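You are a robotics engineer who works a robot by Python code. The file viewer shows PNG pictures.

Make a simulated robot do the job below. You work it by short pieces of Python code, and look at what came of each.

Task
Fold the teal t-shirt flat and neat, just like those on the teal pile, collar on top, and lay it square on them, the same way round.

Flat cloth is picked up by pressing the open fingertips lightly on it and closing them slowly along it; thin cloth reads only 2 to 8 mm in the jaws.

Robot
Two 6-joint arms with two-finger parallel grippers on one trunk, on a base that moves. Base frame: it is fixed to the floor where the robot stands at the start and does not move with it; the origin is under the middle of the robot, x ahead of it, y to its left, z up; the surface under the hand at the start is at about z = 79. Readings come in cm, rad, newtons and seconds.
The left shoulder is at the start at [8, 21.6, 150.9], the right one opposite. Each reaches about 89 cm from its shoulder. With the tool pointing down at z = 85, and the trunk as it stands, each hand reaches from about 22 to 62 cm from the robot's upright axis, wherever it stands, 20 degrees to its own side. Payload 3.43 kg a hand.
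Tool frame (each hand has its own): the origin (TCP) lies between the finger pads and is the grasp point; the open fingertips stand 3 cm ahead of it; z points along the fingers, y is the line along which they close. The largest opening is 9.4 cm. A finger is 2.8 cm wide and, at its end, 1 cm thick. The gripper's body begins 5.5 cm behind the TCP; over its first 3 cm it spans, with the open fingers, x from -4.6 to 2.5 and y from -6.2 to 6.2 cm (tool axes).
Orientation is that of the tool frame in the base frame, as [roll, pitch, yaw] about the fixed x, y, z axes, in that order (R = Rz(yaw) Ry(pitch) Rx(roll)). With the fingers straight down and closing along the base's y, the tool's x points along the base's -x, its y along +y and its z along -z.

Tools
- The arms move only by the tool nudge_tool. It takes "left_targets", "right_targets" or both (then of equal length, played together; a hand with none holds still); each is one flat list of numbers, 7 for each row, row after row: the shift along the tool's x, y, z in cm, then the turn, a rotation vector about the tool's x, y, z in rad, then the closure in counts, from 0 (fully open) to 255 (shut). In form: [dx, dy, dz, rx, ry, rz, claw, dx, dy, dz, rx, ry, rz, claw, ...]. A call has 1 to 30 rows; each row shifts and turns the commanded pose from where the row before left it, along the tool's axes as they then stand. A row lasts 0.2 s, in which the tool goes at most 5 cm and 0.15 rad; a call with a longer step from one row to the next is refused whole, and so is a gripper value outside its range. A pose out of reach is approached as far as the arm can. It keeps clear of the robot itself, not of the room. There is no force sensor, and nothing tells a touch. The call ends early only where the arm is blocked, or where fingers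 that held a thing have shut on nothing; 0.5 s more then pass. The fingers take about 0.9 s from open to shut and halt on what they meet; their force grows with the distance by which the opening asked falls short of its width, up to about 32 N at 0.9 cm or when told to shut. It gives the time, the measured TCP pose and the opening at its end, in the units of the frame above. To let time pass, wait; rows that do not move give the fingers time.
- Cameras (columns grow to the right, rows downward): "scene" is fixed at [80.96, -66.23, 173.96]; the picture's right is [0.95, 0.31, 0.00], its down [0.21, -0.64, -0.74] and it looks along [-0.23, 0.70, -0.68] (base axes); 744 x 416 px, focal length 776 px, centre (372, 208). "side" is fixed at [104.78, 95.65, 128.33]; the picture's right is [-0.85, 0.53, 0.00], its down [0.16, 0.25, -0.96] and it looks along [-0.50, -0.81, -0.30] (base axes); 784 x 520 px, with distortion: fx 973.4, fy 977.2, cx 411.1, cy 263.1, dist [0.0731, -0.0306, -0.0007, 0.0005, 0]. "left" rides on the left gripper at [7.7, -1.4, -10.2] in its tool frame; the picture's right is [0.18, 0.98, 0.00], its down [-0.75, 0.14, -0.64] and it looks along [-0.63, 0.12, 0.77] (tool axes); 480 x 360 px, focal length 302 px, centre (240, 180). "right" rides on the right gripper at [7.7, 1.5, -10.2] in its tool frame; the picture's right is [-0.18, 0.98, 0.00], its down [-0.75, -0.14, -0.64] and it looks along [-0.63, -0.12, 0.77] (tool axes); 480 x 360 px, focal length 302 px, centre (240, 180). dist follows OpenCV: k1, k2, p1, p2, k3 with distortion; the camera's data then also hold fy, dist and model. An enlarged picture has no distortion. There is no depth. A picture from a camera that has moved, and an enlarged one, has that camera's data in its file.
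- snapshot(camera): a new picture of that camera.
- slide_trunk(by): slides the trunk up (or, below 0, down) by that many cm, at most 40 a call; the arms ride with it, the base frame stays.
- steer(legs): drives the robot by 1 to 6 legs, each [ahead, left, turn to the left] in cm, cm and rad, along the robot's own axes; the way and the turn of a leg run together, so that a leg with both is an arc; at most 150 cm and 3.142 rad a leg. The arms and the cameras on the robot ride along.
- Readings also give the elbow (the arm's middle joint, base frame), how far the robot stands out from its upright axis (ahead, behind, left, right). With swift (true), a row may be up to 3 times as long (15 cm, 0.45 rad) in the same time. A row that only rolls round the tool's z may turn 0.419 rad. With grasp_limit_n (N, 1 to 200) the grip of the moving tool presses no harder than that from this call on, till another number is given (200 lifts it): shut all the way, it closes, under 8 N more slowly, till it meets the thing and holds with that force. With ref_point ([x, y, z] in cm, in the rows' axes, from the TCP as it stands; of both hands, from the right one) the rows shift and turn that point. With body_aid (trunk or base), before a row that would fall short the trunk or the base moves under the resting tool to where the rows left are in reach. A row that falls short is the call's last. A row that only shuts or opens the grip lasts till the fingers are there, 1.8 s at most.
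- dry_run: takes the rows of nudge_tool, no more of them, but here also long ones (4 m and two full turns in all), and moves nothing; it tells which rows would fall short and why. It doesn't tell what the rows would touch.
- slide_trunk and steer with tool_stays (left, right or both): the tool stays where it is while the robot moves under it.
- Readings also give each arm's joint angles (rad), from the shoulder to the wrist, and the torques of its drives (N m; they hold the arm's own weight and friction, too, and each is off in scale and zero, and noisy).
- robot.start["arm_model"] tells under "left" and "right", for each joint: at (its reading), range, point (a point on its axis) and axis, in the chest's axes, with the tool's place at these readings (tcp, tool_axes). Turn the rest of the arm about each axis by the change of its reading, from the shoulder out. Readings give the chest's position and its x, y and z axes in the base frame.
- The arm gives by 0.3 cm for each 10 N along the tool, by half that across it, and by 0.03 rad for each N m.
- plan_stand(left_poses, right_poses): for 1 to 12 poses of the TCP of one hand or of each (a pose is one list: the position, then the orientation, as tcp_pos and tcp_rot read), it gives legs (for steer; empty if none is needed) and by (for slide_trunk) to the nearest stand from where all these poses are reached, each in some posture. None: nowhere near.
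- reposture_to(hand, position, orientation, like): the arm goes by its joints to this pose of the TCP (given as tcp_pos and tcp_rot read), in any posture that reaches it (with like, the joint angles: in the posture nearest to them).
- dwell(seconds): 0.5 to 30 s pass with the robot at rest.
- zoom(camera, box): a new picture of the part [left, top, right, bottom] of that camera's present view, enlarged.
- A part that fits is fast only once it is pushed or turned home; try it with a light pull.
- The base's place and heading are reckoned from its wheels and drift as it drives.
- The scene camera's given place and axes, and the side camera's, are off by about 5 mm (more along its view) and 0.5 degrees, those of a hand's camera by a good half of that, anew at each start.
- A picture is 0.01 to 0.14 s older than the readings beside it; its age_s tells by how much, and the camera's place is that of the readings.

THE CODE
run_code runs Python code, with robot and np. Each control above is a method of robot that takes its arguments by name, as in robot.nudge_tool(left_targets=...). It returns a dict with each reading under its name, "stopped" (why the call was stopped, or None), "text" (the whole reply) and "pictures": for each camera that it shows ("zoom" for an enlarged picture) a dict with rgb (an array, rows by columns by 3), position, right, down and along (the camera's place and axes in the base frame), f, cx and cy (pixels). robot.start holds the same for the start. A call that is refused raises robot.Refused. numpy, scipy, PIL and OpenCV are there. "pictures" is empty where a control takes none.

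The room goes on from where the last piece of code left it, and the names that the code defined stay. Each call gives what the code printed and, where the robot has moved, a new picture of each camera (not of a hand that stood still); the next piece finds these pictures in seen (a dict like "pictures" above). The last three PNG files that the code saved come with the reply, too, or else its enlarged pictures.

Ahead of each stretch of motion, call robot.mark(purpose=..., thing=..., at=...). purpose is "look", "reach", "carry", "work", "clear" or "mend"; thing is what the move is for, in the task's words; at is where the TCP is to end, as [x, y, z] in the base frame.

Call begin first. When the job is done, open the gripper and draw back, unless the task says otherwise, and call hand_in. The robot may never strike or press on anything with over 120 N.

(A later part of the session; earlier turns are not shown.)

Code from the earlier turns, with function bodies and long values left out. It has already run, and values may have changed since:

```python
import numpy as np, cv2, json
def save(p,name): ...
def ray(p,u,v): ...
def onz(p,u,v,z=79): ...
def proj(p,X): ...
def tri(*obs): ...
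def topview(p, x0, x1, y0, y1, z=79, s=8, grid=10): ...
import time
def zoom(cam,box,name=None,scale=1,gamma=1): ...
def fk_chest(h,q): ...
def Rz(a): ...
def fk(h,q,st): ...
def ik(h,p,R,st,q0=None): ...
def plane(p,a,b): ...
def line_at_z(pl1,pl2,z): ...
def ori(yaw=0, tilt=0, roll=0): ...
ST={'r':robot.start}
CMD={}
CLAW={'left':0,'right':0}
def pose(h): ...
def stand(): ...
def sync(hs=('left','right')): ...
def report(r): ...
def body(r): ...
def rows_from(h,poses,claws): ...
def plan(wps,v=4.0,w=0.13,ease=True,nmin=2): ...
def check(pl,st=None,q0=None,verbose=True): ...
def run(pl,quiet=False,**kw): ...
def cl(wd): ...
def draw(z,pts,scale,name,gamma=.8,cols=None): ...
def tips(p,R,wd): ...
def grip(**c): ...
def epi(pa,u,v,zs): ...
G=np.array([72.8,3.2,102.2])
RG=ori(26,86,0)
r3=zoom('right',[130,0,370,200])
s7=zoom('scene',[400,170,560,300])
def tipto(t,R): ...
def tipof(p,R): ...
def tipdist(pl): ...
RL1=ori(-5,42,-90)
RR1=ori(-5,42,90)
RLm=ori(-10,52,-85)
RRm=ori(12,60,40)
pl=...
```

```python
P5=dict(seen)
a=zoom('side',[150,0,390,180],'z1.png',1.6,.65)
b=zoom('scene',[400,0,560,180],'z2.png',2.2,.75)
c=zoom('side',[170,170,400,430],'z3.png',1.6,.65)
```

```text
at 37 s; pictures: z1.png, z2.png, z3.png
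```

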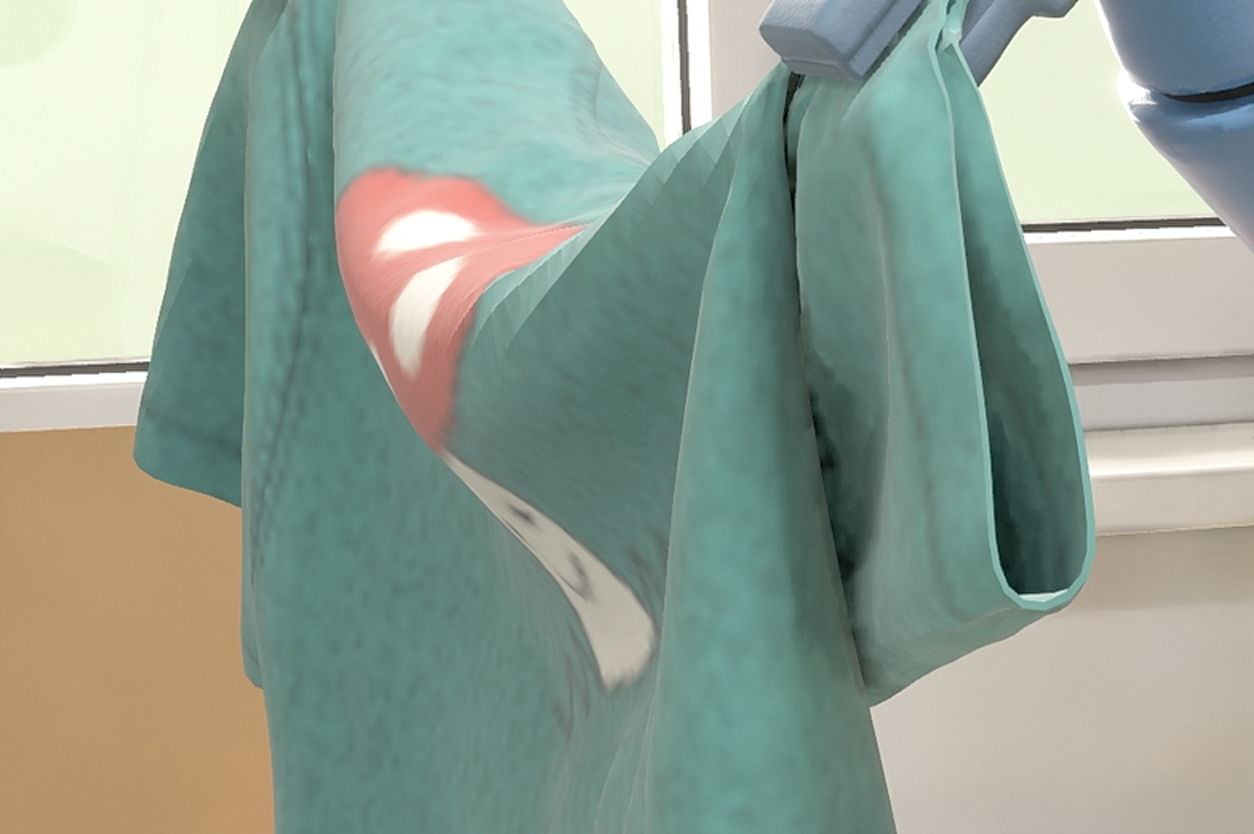

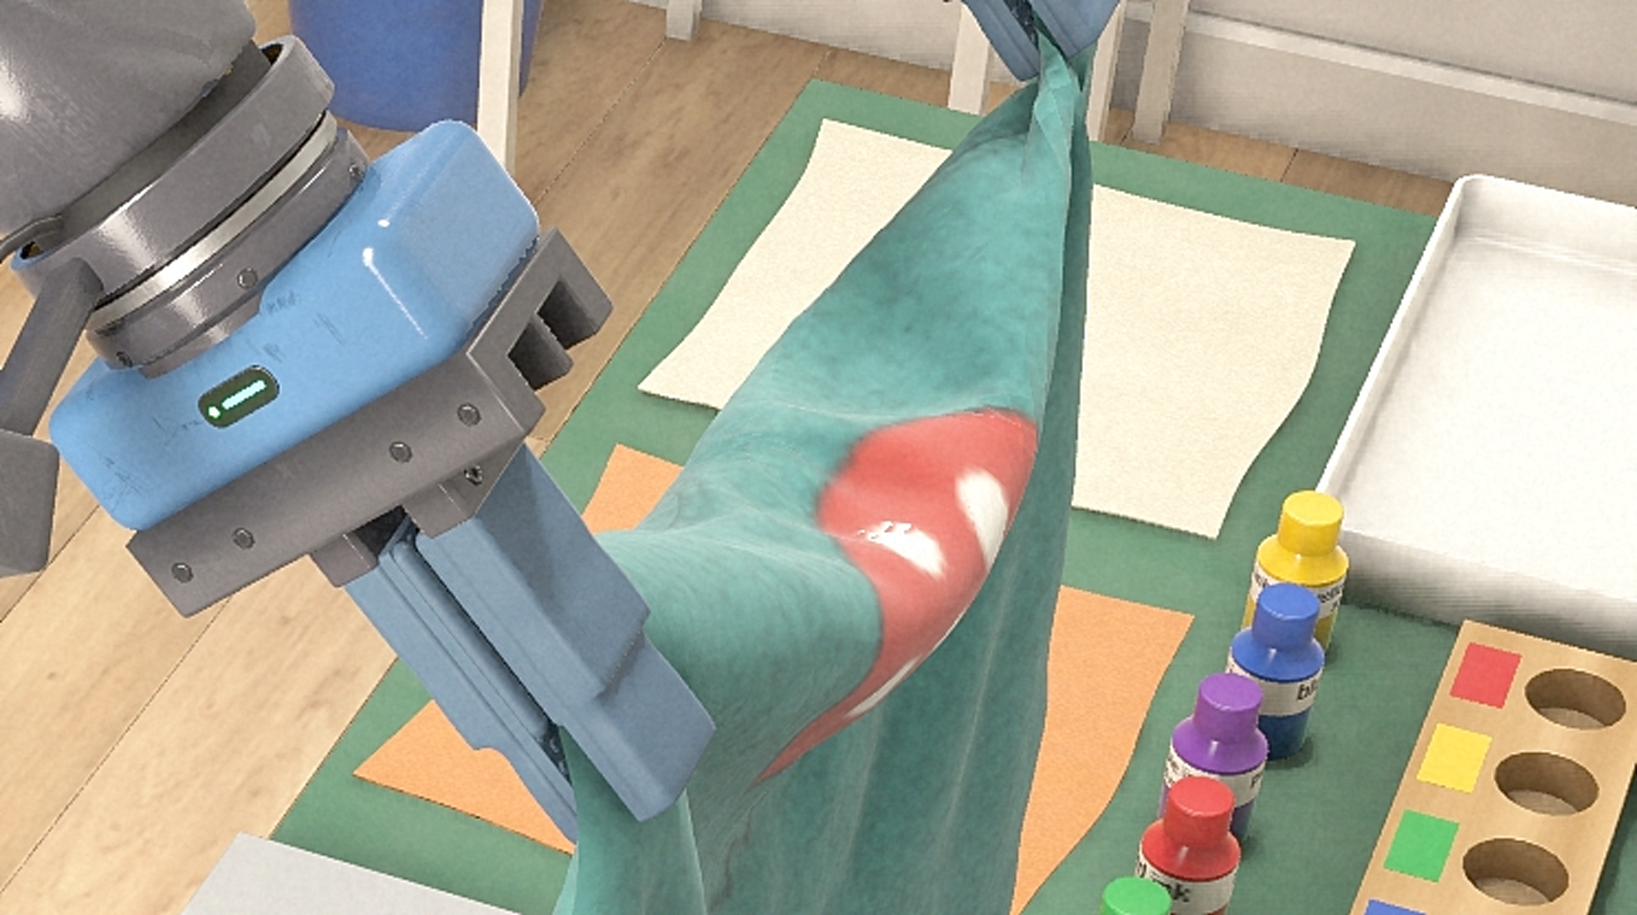

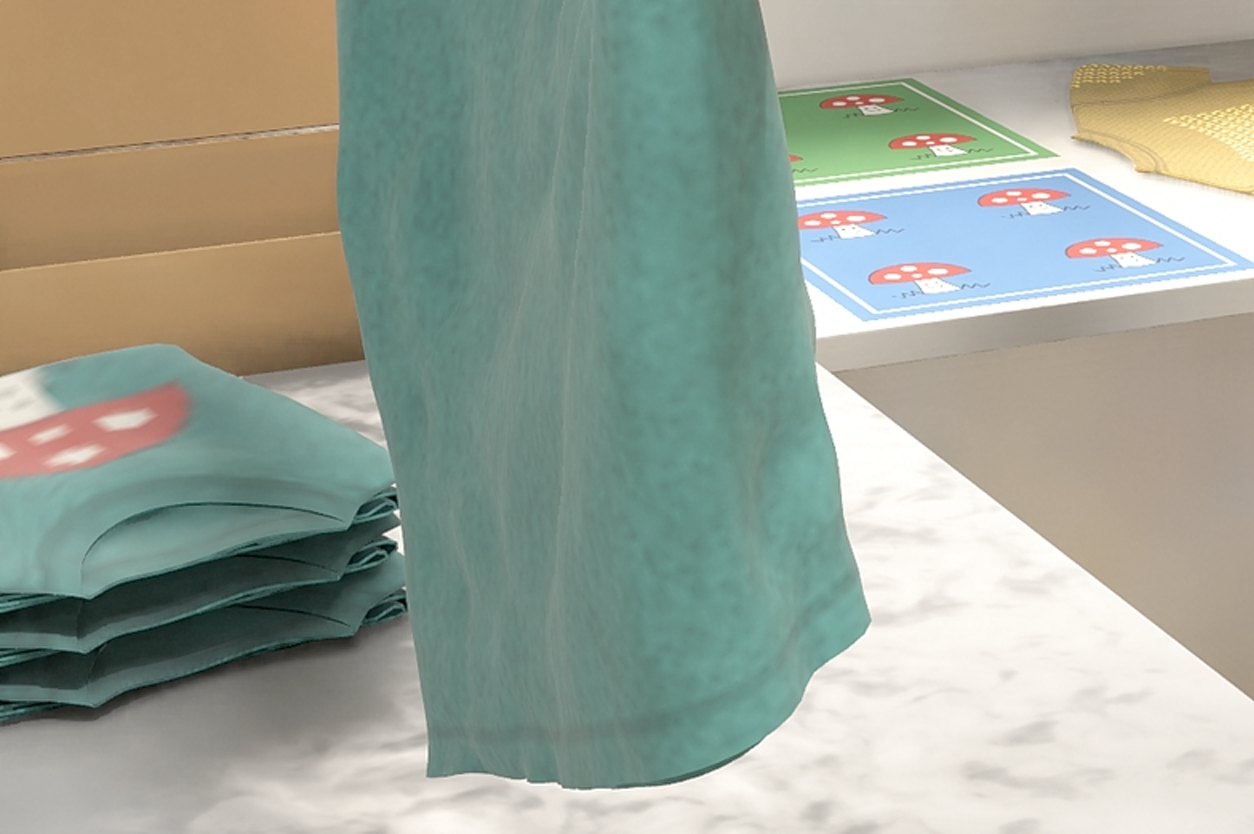

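```python
RR2=ori(8,58,85);RL2=ori(-38,78,0);RLm=ori(-20,58,-45);RRm=ori(2,52,88)
pl=plan({'left':[(tipto([72,26,112],RLm),RLm,None),(tipto([72,15,103],RL2),RL2,None)],
         'right':[(tipto([70,1,131],RRm),RRm,None),(tipto([71.5,8,135],RR2),RR2,None)]},v=3,w=.12)
res=check(pl);print(tipdist(pl))
robot.mark(purpose='work',thing='teal t-shirt, hang it from the right shoulder',at=list(pl['right'][0][-1][0]))
r=run(pl,quiet=True)
robot.mark(purpose='clear',thing='teal t-shirt cuff',at=[59,25,106])
r=run(grip(left=cl(6)),quiet=True)
pl=plan({'left':[([59,25,106],None,None)]},v=3);check(pl)
r=run(pl)
```

```text
left rows 14 worst 0.0 dq 0.17 min elbow z 114.3 qend [ 0.04 -0.19  0.    1.67  1.34 -0.61 -1.43]
right rows 14 worst 0.0 dq 0.02 min elbow z 116.6 qend [-0.62  0.45  0.    2.3  -0.33 -1.75 -1.33]
arm gap 33.1
[33.15 32.37 31.83 31.5  31.38 31.4  31.48 31.52 31.56 31.67 31.85 32.14
 32.53 32.76]
left rows 6 worst 0.0 dq 0.11 min elbow z 114.6 qend [ 0.46 -0.46  0.    1.95  1.38 -1.03 -1.54]
t 42.8 stopped None base [15.89, 10.04, -0.095] chest z 150.72
  left [60.63, 23.87, 105.64] [-3.138, 1.367, 2.482] w 6.05 err [ 1.63 -1.13 -0.36] q [0.382, -0.424, 0.0, 1.911, 1.379, -0.948, -1.527] tau [-0.22, 1.98, 0.1, 7.69, 0.94, 0.11, -0.07]
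  right [68.93, 7.61, 136.65] [-2.128, 0.075, -1.475] w 0.63 err [-0.05 -0.04  0.06] q [-0.623, 0.445, 0.0, 2.3, -0.332, -1.754, -1.335] tau [0.01, 13.98, 0.59, 4.89, -0.11, 1.07, -0.06]
at 43 s; pictures: scene, right, left, side
```

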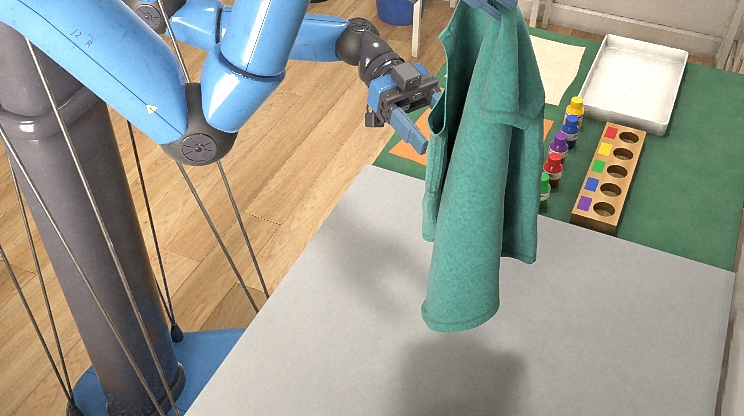

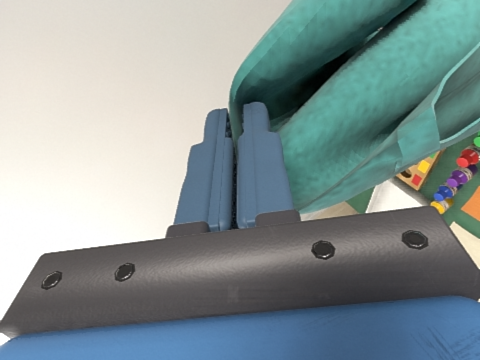

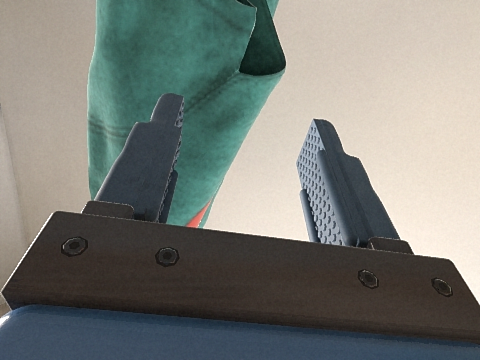

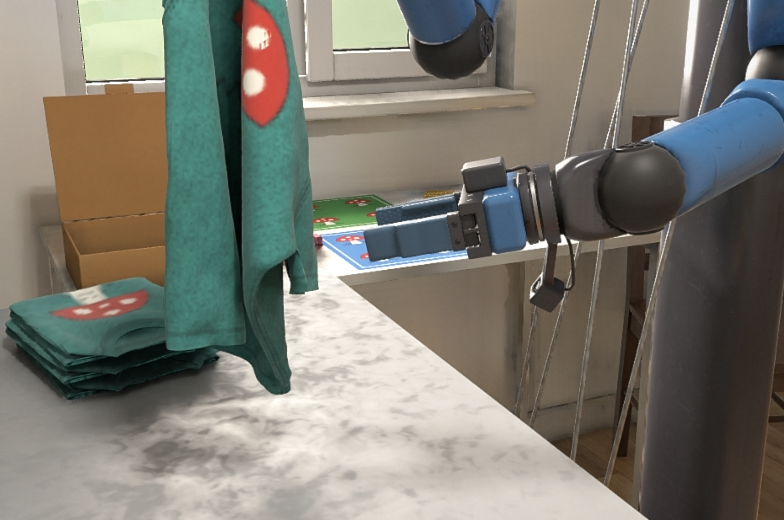

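```python
print(r['text'])
sn=robot.snapshot(camera='left');print(sn['text'][:300])
a=zoom('scene',[380,0,560,270],'z1.png',2.2,.7)
b=zoom('side',[200,0,340,330],'z2.png',2,.65)
c=zoom('left',[60,0,330,230],'z3.png',2.4,.65)
```

```text
time: 42.8
left_tcp_pos: [60.63, 23.87, 105.64]
left_tcp_rot: [-3.138, 1.367, 2.482]
left_width: 6.05
left_joint angles: [0.382, -0.424, 0.0, 1.911, 1.379, -0.948, -1.527]
left_joint torques: [-0.22, 1.98, 0.1, 7.69, 0.94, 0.11, -0.07]
left_elbow: [14.8, 27.4, 116.2]
left hand out of reach, approached as far as the arm can: row 5 (row 5: the arm would meet the robot's body; short by 0.8 cm and 0.0 rad)
right_tcp_pos: [68.93, 7.61, 136.65]
right_tcp_rot: [-2.128, 0.075, -1.475]
right_width: 0.63
right_joint angles: [-0.623, 0.445, 0.0, 2.3, -0.332, -1.754, -1.335]
right_joint torques: [0.01, 13.98, 0.59, 4.89, -0.11, 1.07, -0.06]
right_elbow: [38.1, -2.7, 119.6]
left joints allow a turn about the tool's z of: [1.396, -4.363]
trunk travel left (down, up): [-83.9, 0.1]
robot x, y, heading: [15.89, 10.04, -0.095]
stands out: [56.0, 40.0, 38.0, 38.0]
chest position: [15.84, 9.94, 150.72]
chest axes: [[0.9955, -0.0946, -0.0001], [0.0946, 0.9955, 0.0], [0.0001, 0.0, 1.0]]
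taken
at 45 s; pictures: z1.png, z2.png, z3.png
```

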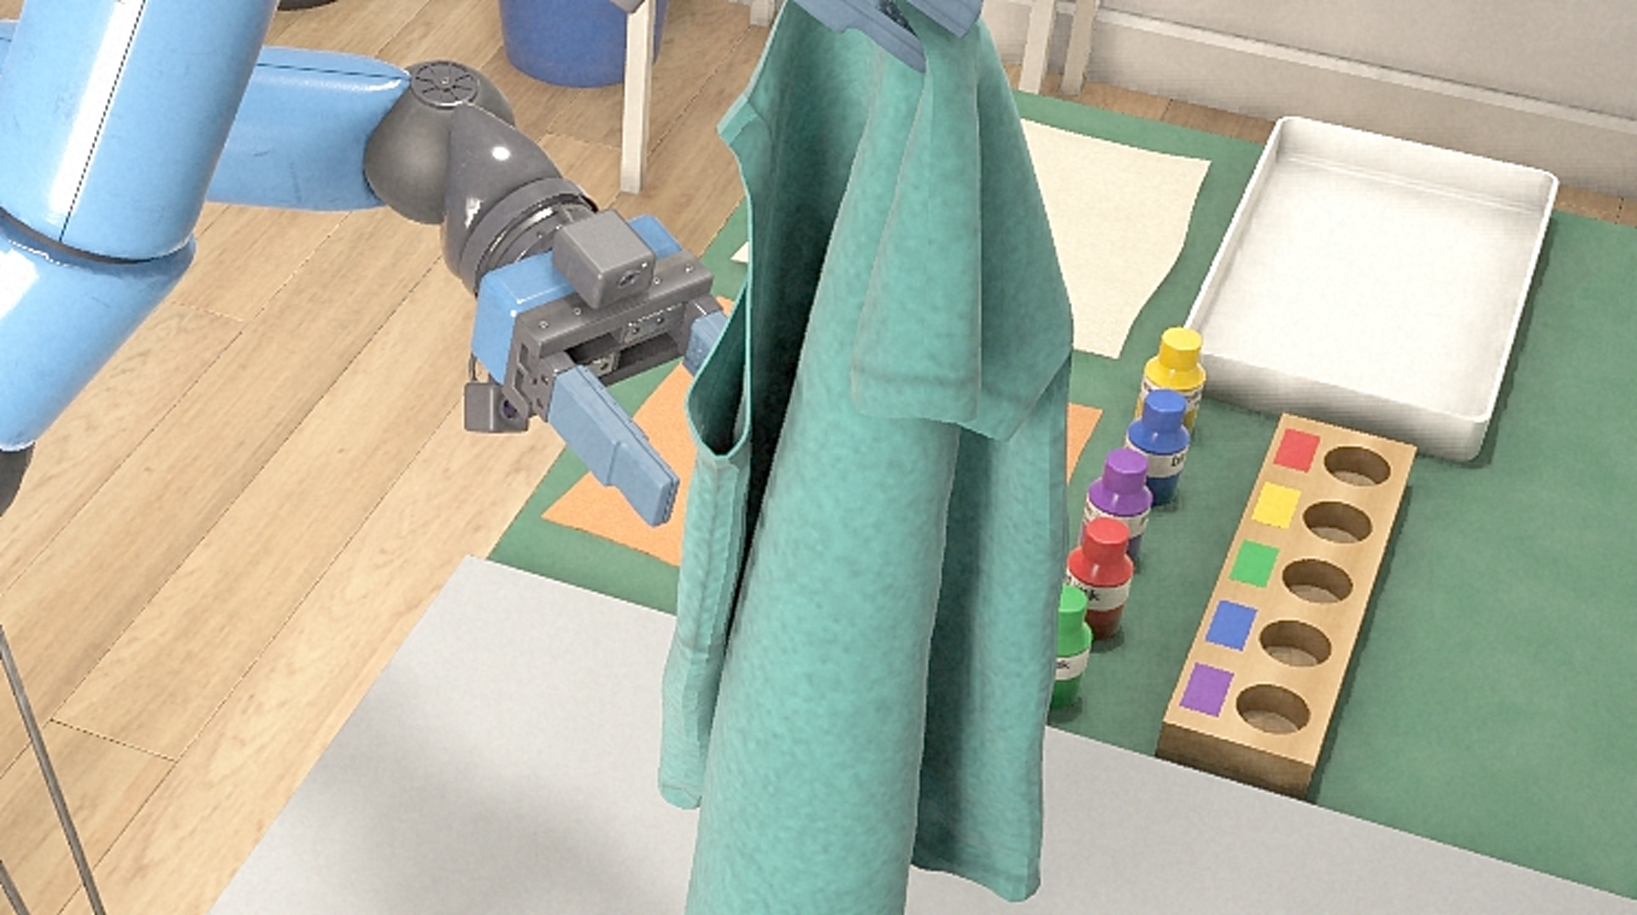

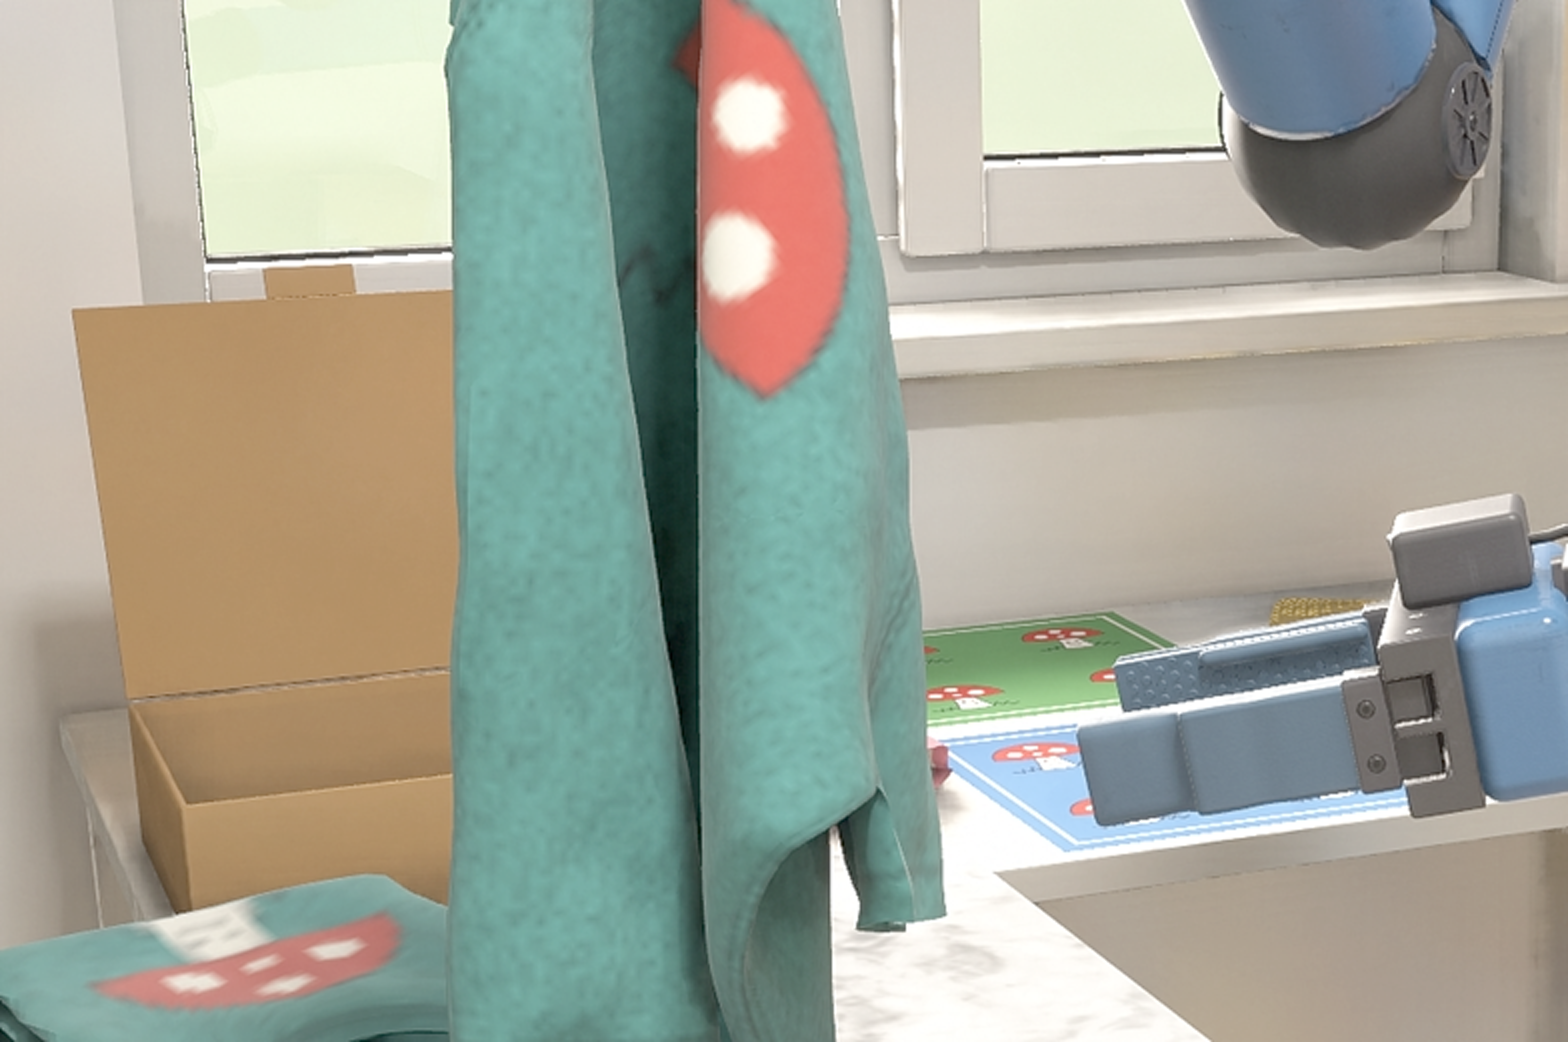

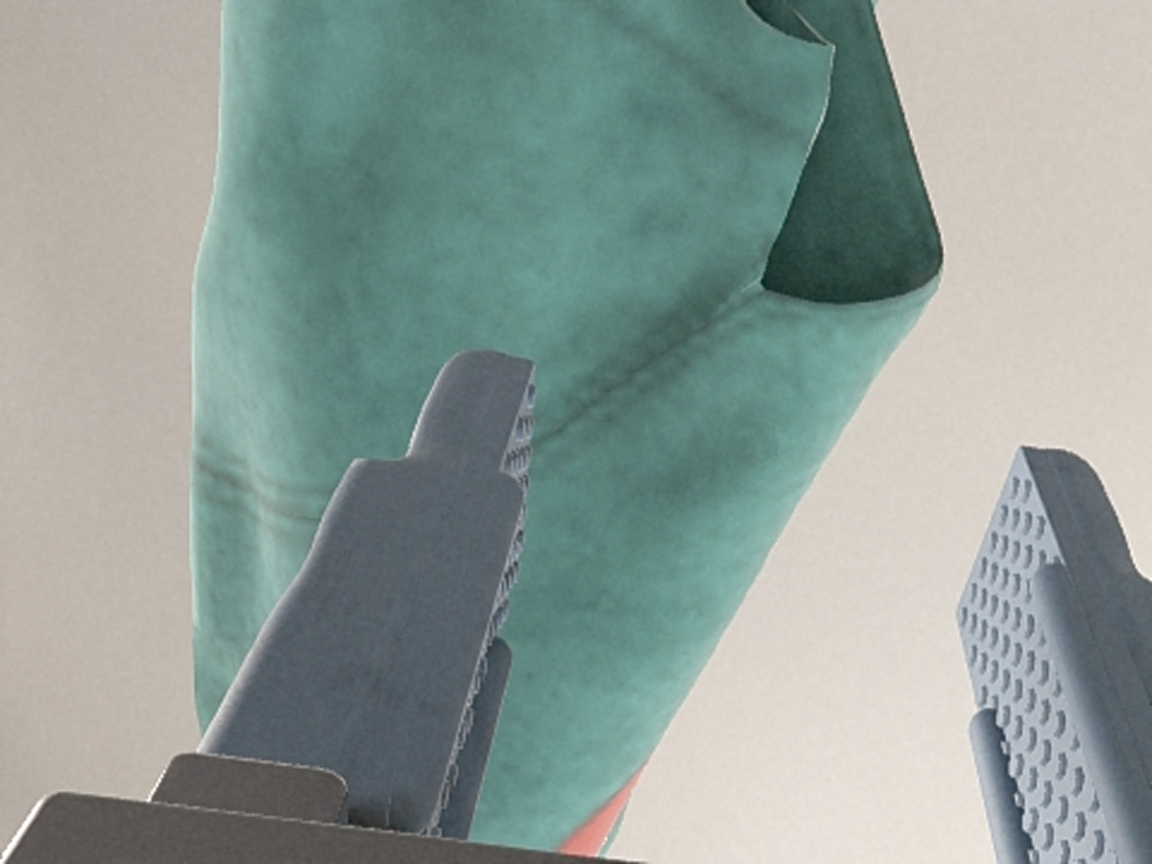

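```python
sync(['left'])
def run(pl,quiet=False,**kw):
    n=len(next(iter(pl.values()))[0]);i=0
    while i<n:
        j=min(n,i+30);args={h+'_targets':[float(x) for r_ in rows_from(h,P[i:j],C[i:j]) for x in r_] for h,(P,C) in pl.items()}
        r=robot.nudge_tool(**args,**kw)
        for h,(P,C) in pl.items(): CMD[h]=P[j-1];CLAW[h]=C[j-1]
        ST['r']=r
        if r['stopped'] or 'out of reach' in r['text']:
            report(r);print([l for l in r['text'].split('\n') if 'reach' in l or 'stop' in l or 'block' in l]);sync();raise RuntimeError('fell short')
        i=j
    if not quiet: report(r)
    return r
def dry(pl):
    n=len(next(iter(pl.values()))[0]);k=int(np.ceil(n/30));ix=list(range(n-1,-1,-k))[::-1]
    args={h+'_targets':[float(x) for r_ in rows_from(h,[P[i] for i in ix],[C[i] for i in ix]) for x in r_] for h,(P,C) in pl.items()}
    print('dry:',robot.dry_run(**args)['text'][:700])
RR3=ori(15,24,-15)
pl=plan({'right':[(tipto([82,8,133],RR3),RR3,None)]},v=2,w=.11)
check(pl);dry(pl)
```

```text
right rows 17 worst 0.97 dq 0.11 min elbow z 120.0 qend [-0.43  0.92  0.    1.54 -0.03 -2.01  0.31]
dry: right hand would fall short: row 11, 12, 13, 15 (row 11: joint 5 at its end (1 is at the shoulder); short by 0.3 cm and 0.052 rad; no clear posture reaches the last pose from here; it does with the base -7.1 cm ahead and 7.1 to the left; it does with the tool turned by [0.244, 0.0, 0.105] rad about the base axes; with body_aid the robot looks for a place from which the rows are in reach)
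at 45 s; pictures: scene, side
```

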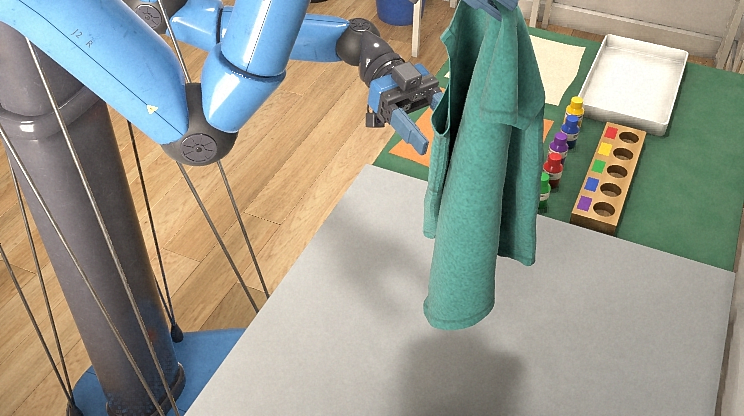

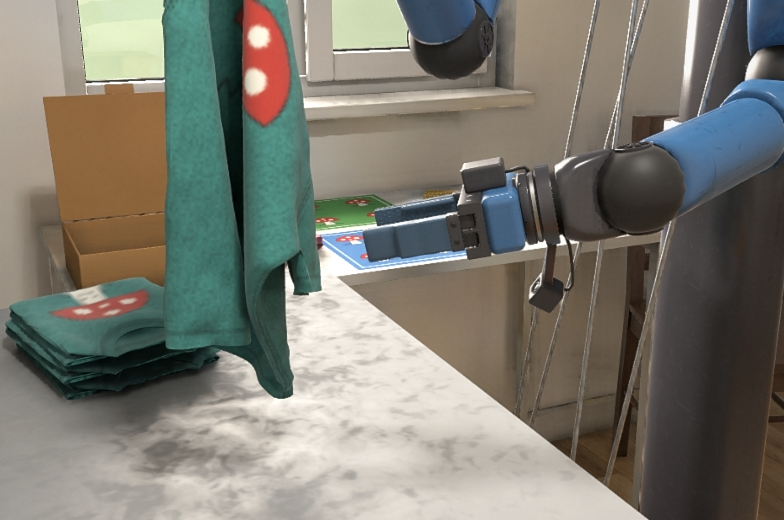

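```python
RR3=ori(12,31,-10)
pl=plan({'right':[(tipto([83,7,132.5],RR3),RR3,None)]},v=2,w=.11)
check(pl);dry(pl)
robot.mark(purpose='work',thing='teal t-shirt, turn its left shoulder to the left hand',at=list(pl['right'][0][-1][0]))
r=run(pl)
```

```text
right rows 17 worst 0.0 dq 0.1 min elbow z 119.9 qend [-0.42  0.86  0.    1.63 -0.06 -1.94  0.25]
dry: every row is in reach
t 48.5 stopped None base [15.89, 10.04, -0.095] chest z 150.72
  left [60.69, 23.87, 105.62] [-3.136, 1.367, 2.482] w 6.05 err [ 0.06  0.   -0.02] q [0.38, -0.422, 0.0, 1.909, 1.379, -0.946, -1.527] tau [0.19, 1.56, 0.17, 7.9, 0.87, -0.01, -0.03]
  right [81.53, 6.63, 135.18] [3.039, 0.532, -3.131] w 0.63 err [ 0.04 -0.05  0.11] q [-0.421, 0.859, 0.0, 1.627, -0.063, -1.948, 0.248] tau [0.02, 20.7, 0.42, 5.52, 0.03, 0.64, 0.01]
at 48 s; pictures: scene, right, side
```

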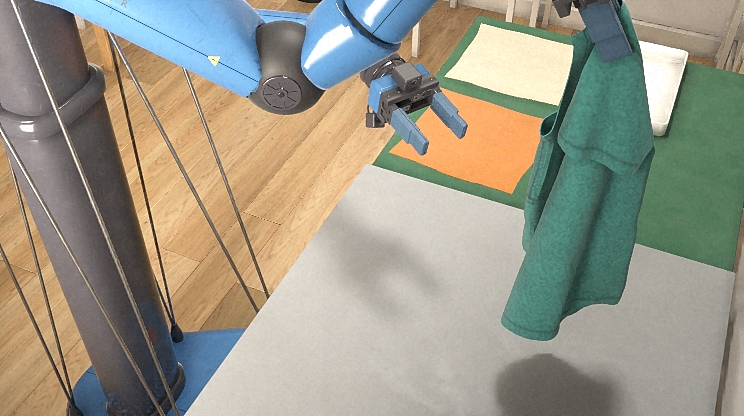

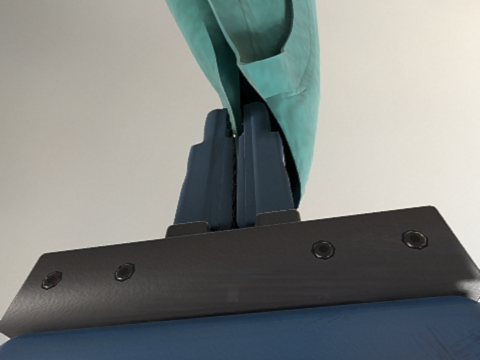

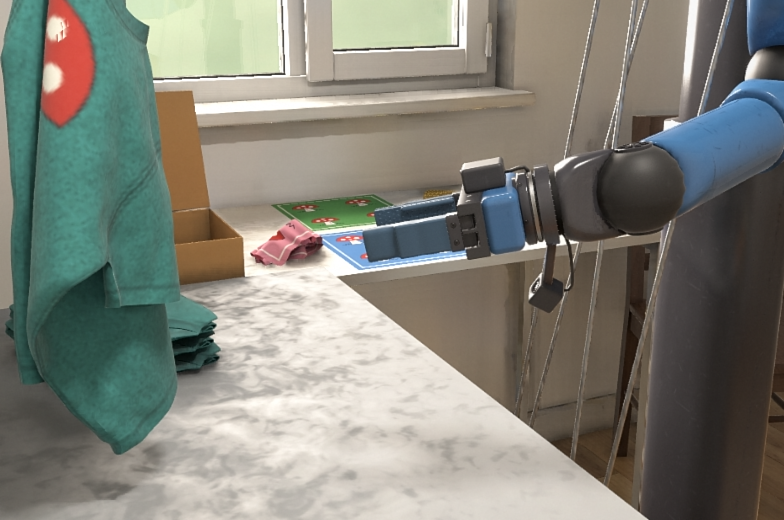

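```python
time.sleep(2.0)
a=zoom('scene',[500,90,640,260],'z1.png',2.0,.7)
b=zoom('side',[20,0,220,320],'z2.png',1.8,.65)
c=zoom('left',[130,0,370,200],'z3.png',2.4,.65)
```

```text
at 53 s; pictures: z1.png, z2.png, z3.png
```

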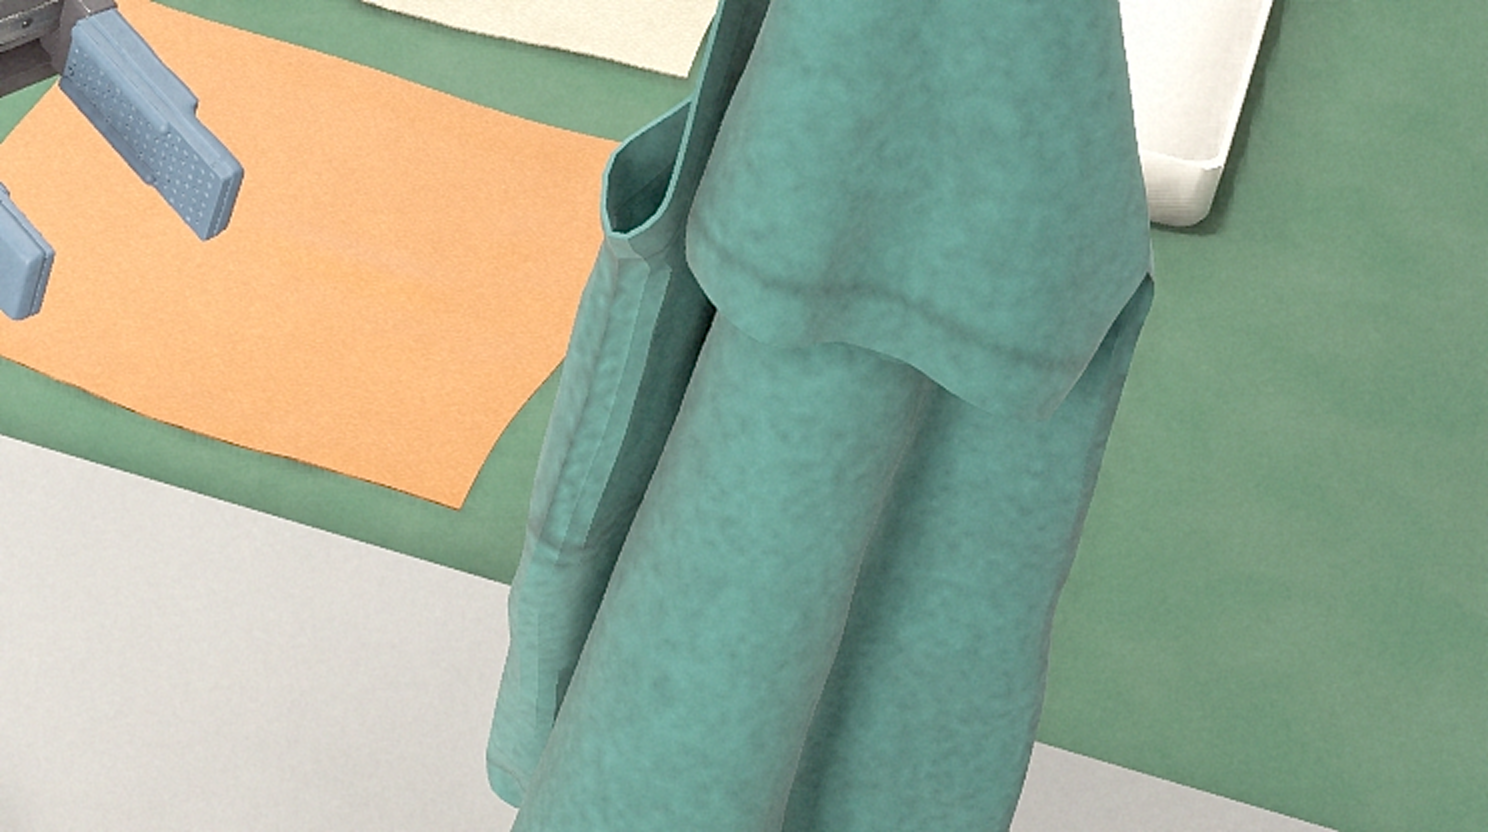

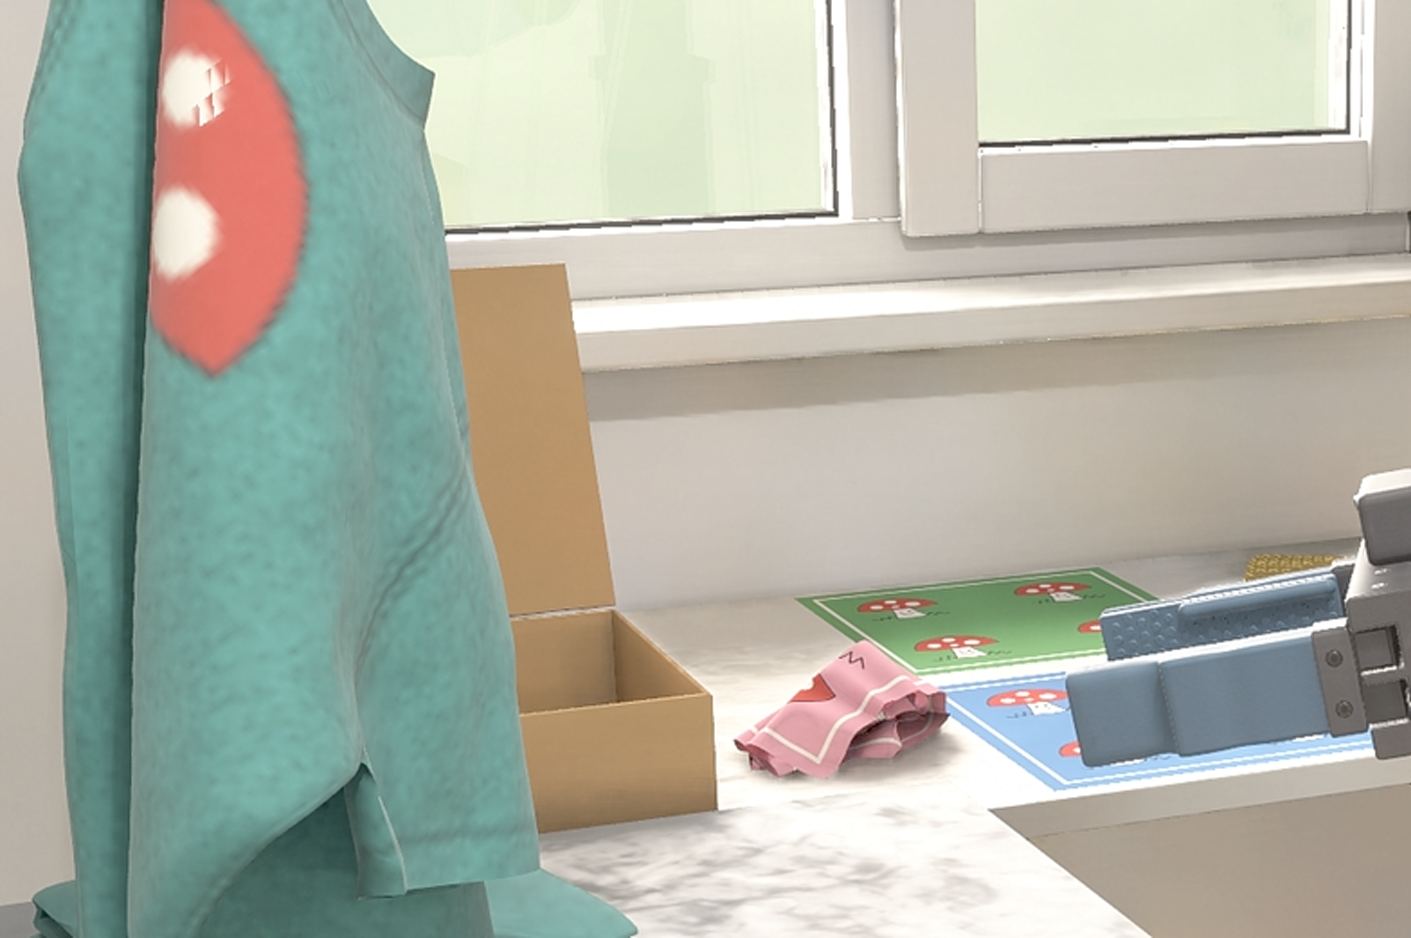

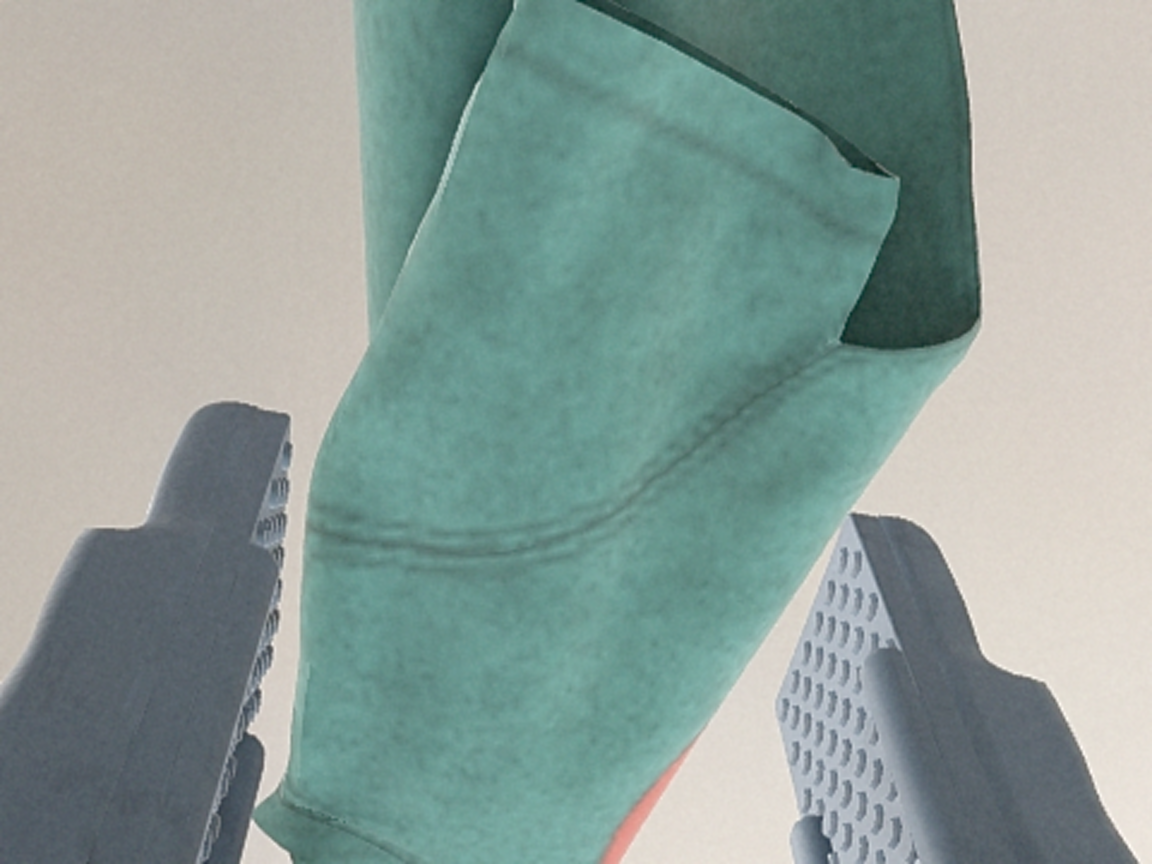

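```python
print('tip',tri((a,560/2,543/2),(c,308/2.4,525/2.4)))
print('neck',tri((a,620/2,235/2),(b,434/1.8,73/1.8),(c,255/2.4,815/2.4)))
print('armpit',tri((b,362/1.8,762/1.8),(c,840/2.4,342/2.4)))
print('cuff low',tri((b,360/1.8,897/1.8),(c,897/2.4,180/2.4)))
for u,v in((466,465),(430,530),(390,585)):
    best=min(((tri((b,u/1.8,v/1.8),(c,x/2.4,y/2.4))) for x,y in zip(np.linspace(310,840,60),np.interp(np.linspace(310,840,60),[310,400,500,600,700,840],[528,545,548,525,440,342]))),key=lambda t:t[1][0])
    print('stitch',best)
```

```text
tip (array([ 77.7 ,   4.84, 112.15]), [0.16, 0.16])
neck (array([ 77.28,   4.29, 122.21]), [0.57, 0.63, 0.1])
armpit (array([ 84.09,  16.57, 104.4 ]), [0.01, 0.01])
cuff low (array([ 84.52,  16.68, 100.48]), [0.03, 0.03])
stitch (array([ 78.49,  10.2 , 111.27]), [0.02, 0.02])
stitch (array([ 80.48,  12.77, 110.03]), [0.05, 0.05])
stitch (array([ 82.  ,  13.45, 108.63]), [0.02, 0.02])
at 53 s; pictures: none, as the robot has not moved
```

```python
RR4=ori(10,31,-75);RL4=ori(-22,84,0)
pl=plan({'right':[(tipto([83,7,132.5],RR4),RR4,None)],'left':[([66,15,112],RL4,cl(6))]},v=2,w=.10)
check(pl);dry(pl)
robot.mark(purpose='reach',thing='teal t-shirt, left shoulder',at=[77,10,112])
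r=run(pl)
```

```text
right rows 13 worst 0.0 dq 0.1 min elbow z 129.8 qend [-0.43  0.86  0.    1.62 -0.09 -1.94  1.41]
left rows 13 worst 0.0 dq 0.34 min elbow z 115.5 qend [-0.27 -0.36  0.    2.    0.13 -0.18 -0.13]
arm gap 27.9
dry: every row is in reach
t 56.4 stopped None base [15.89, 10.04, -0.095] chest z 150.72
  left [66.09, 14.97, 111.98] [-3.129, 1.464, 2.77] w 6.05 err [ 0.09 -0.03 -0.02] q [-0.265, -0.356, 0.0, 2.002, 0.131, -0.183, -0.129] tau [0.63, 3.02, 0.12, 8.47, 0.04, 1.16, -0.03]
  right [81.45, 6.67, 135.16] [2.615, 0.133, 1.971] w 0.63 err [-0.03 -0.06  0.09] q [-0.429, 0.859, 0.0, 1.628, -0.087, -1.95, 1.415] tau [0.1, 20.01, 0.26, 5.85, 0.04, 0.7, -0.03]
at 56 s; pictures: scene, right, left, side
```

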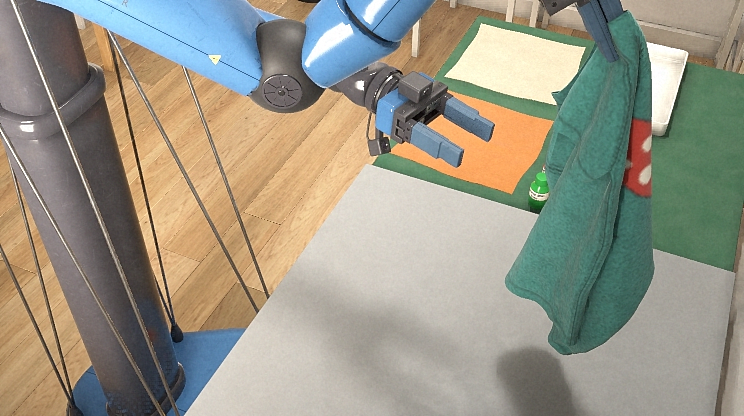

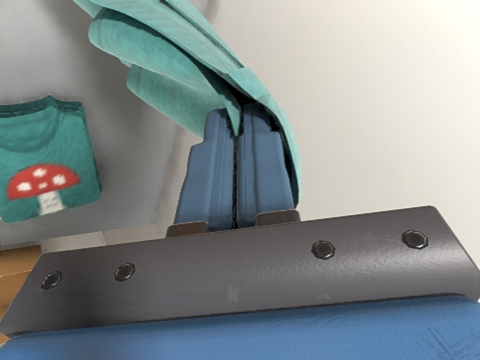

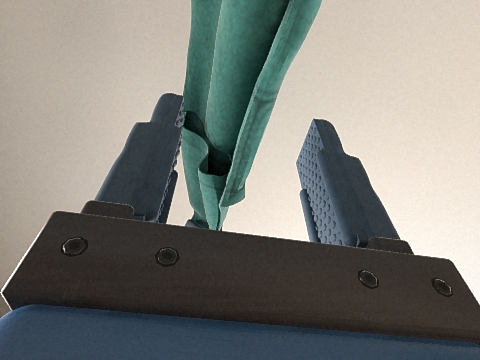

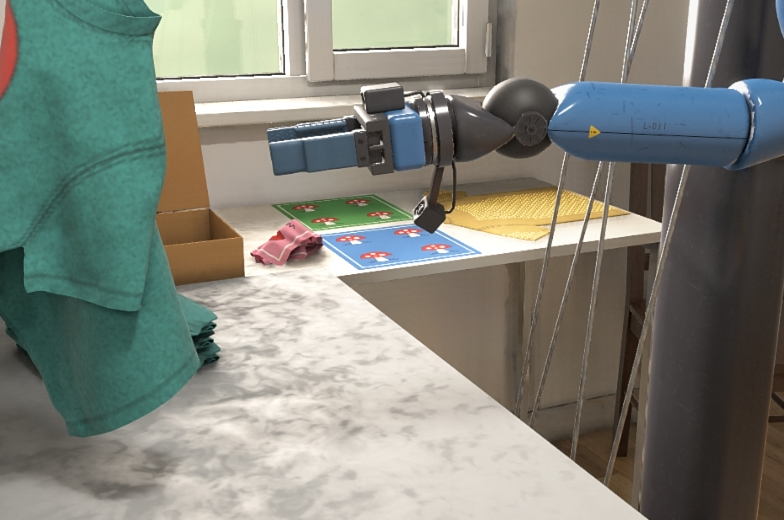

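```python
P6=dict(seen)
zpile2=zoom('right',[0,80,130,235])
time.sleep(2.0)
b=zoom('side',[0,0,280,320],'z2.png',1.6,.65)
c=zoom('left',[150,0,350,230],'z3.png',2.6,.6)
a=zoom('scene',[490,60,660,280],'z1.png',2.0,.7)
```

```text
at 58 s; pictures: z2.png, z3.png, z1.png
```

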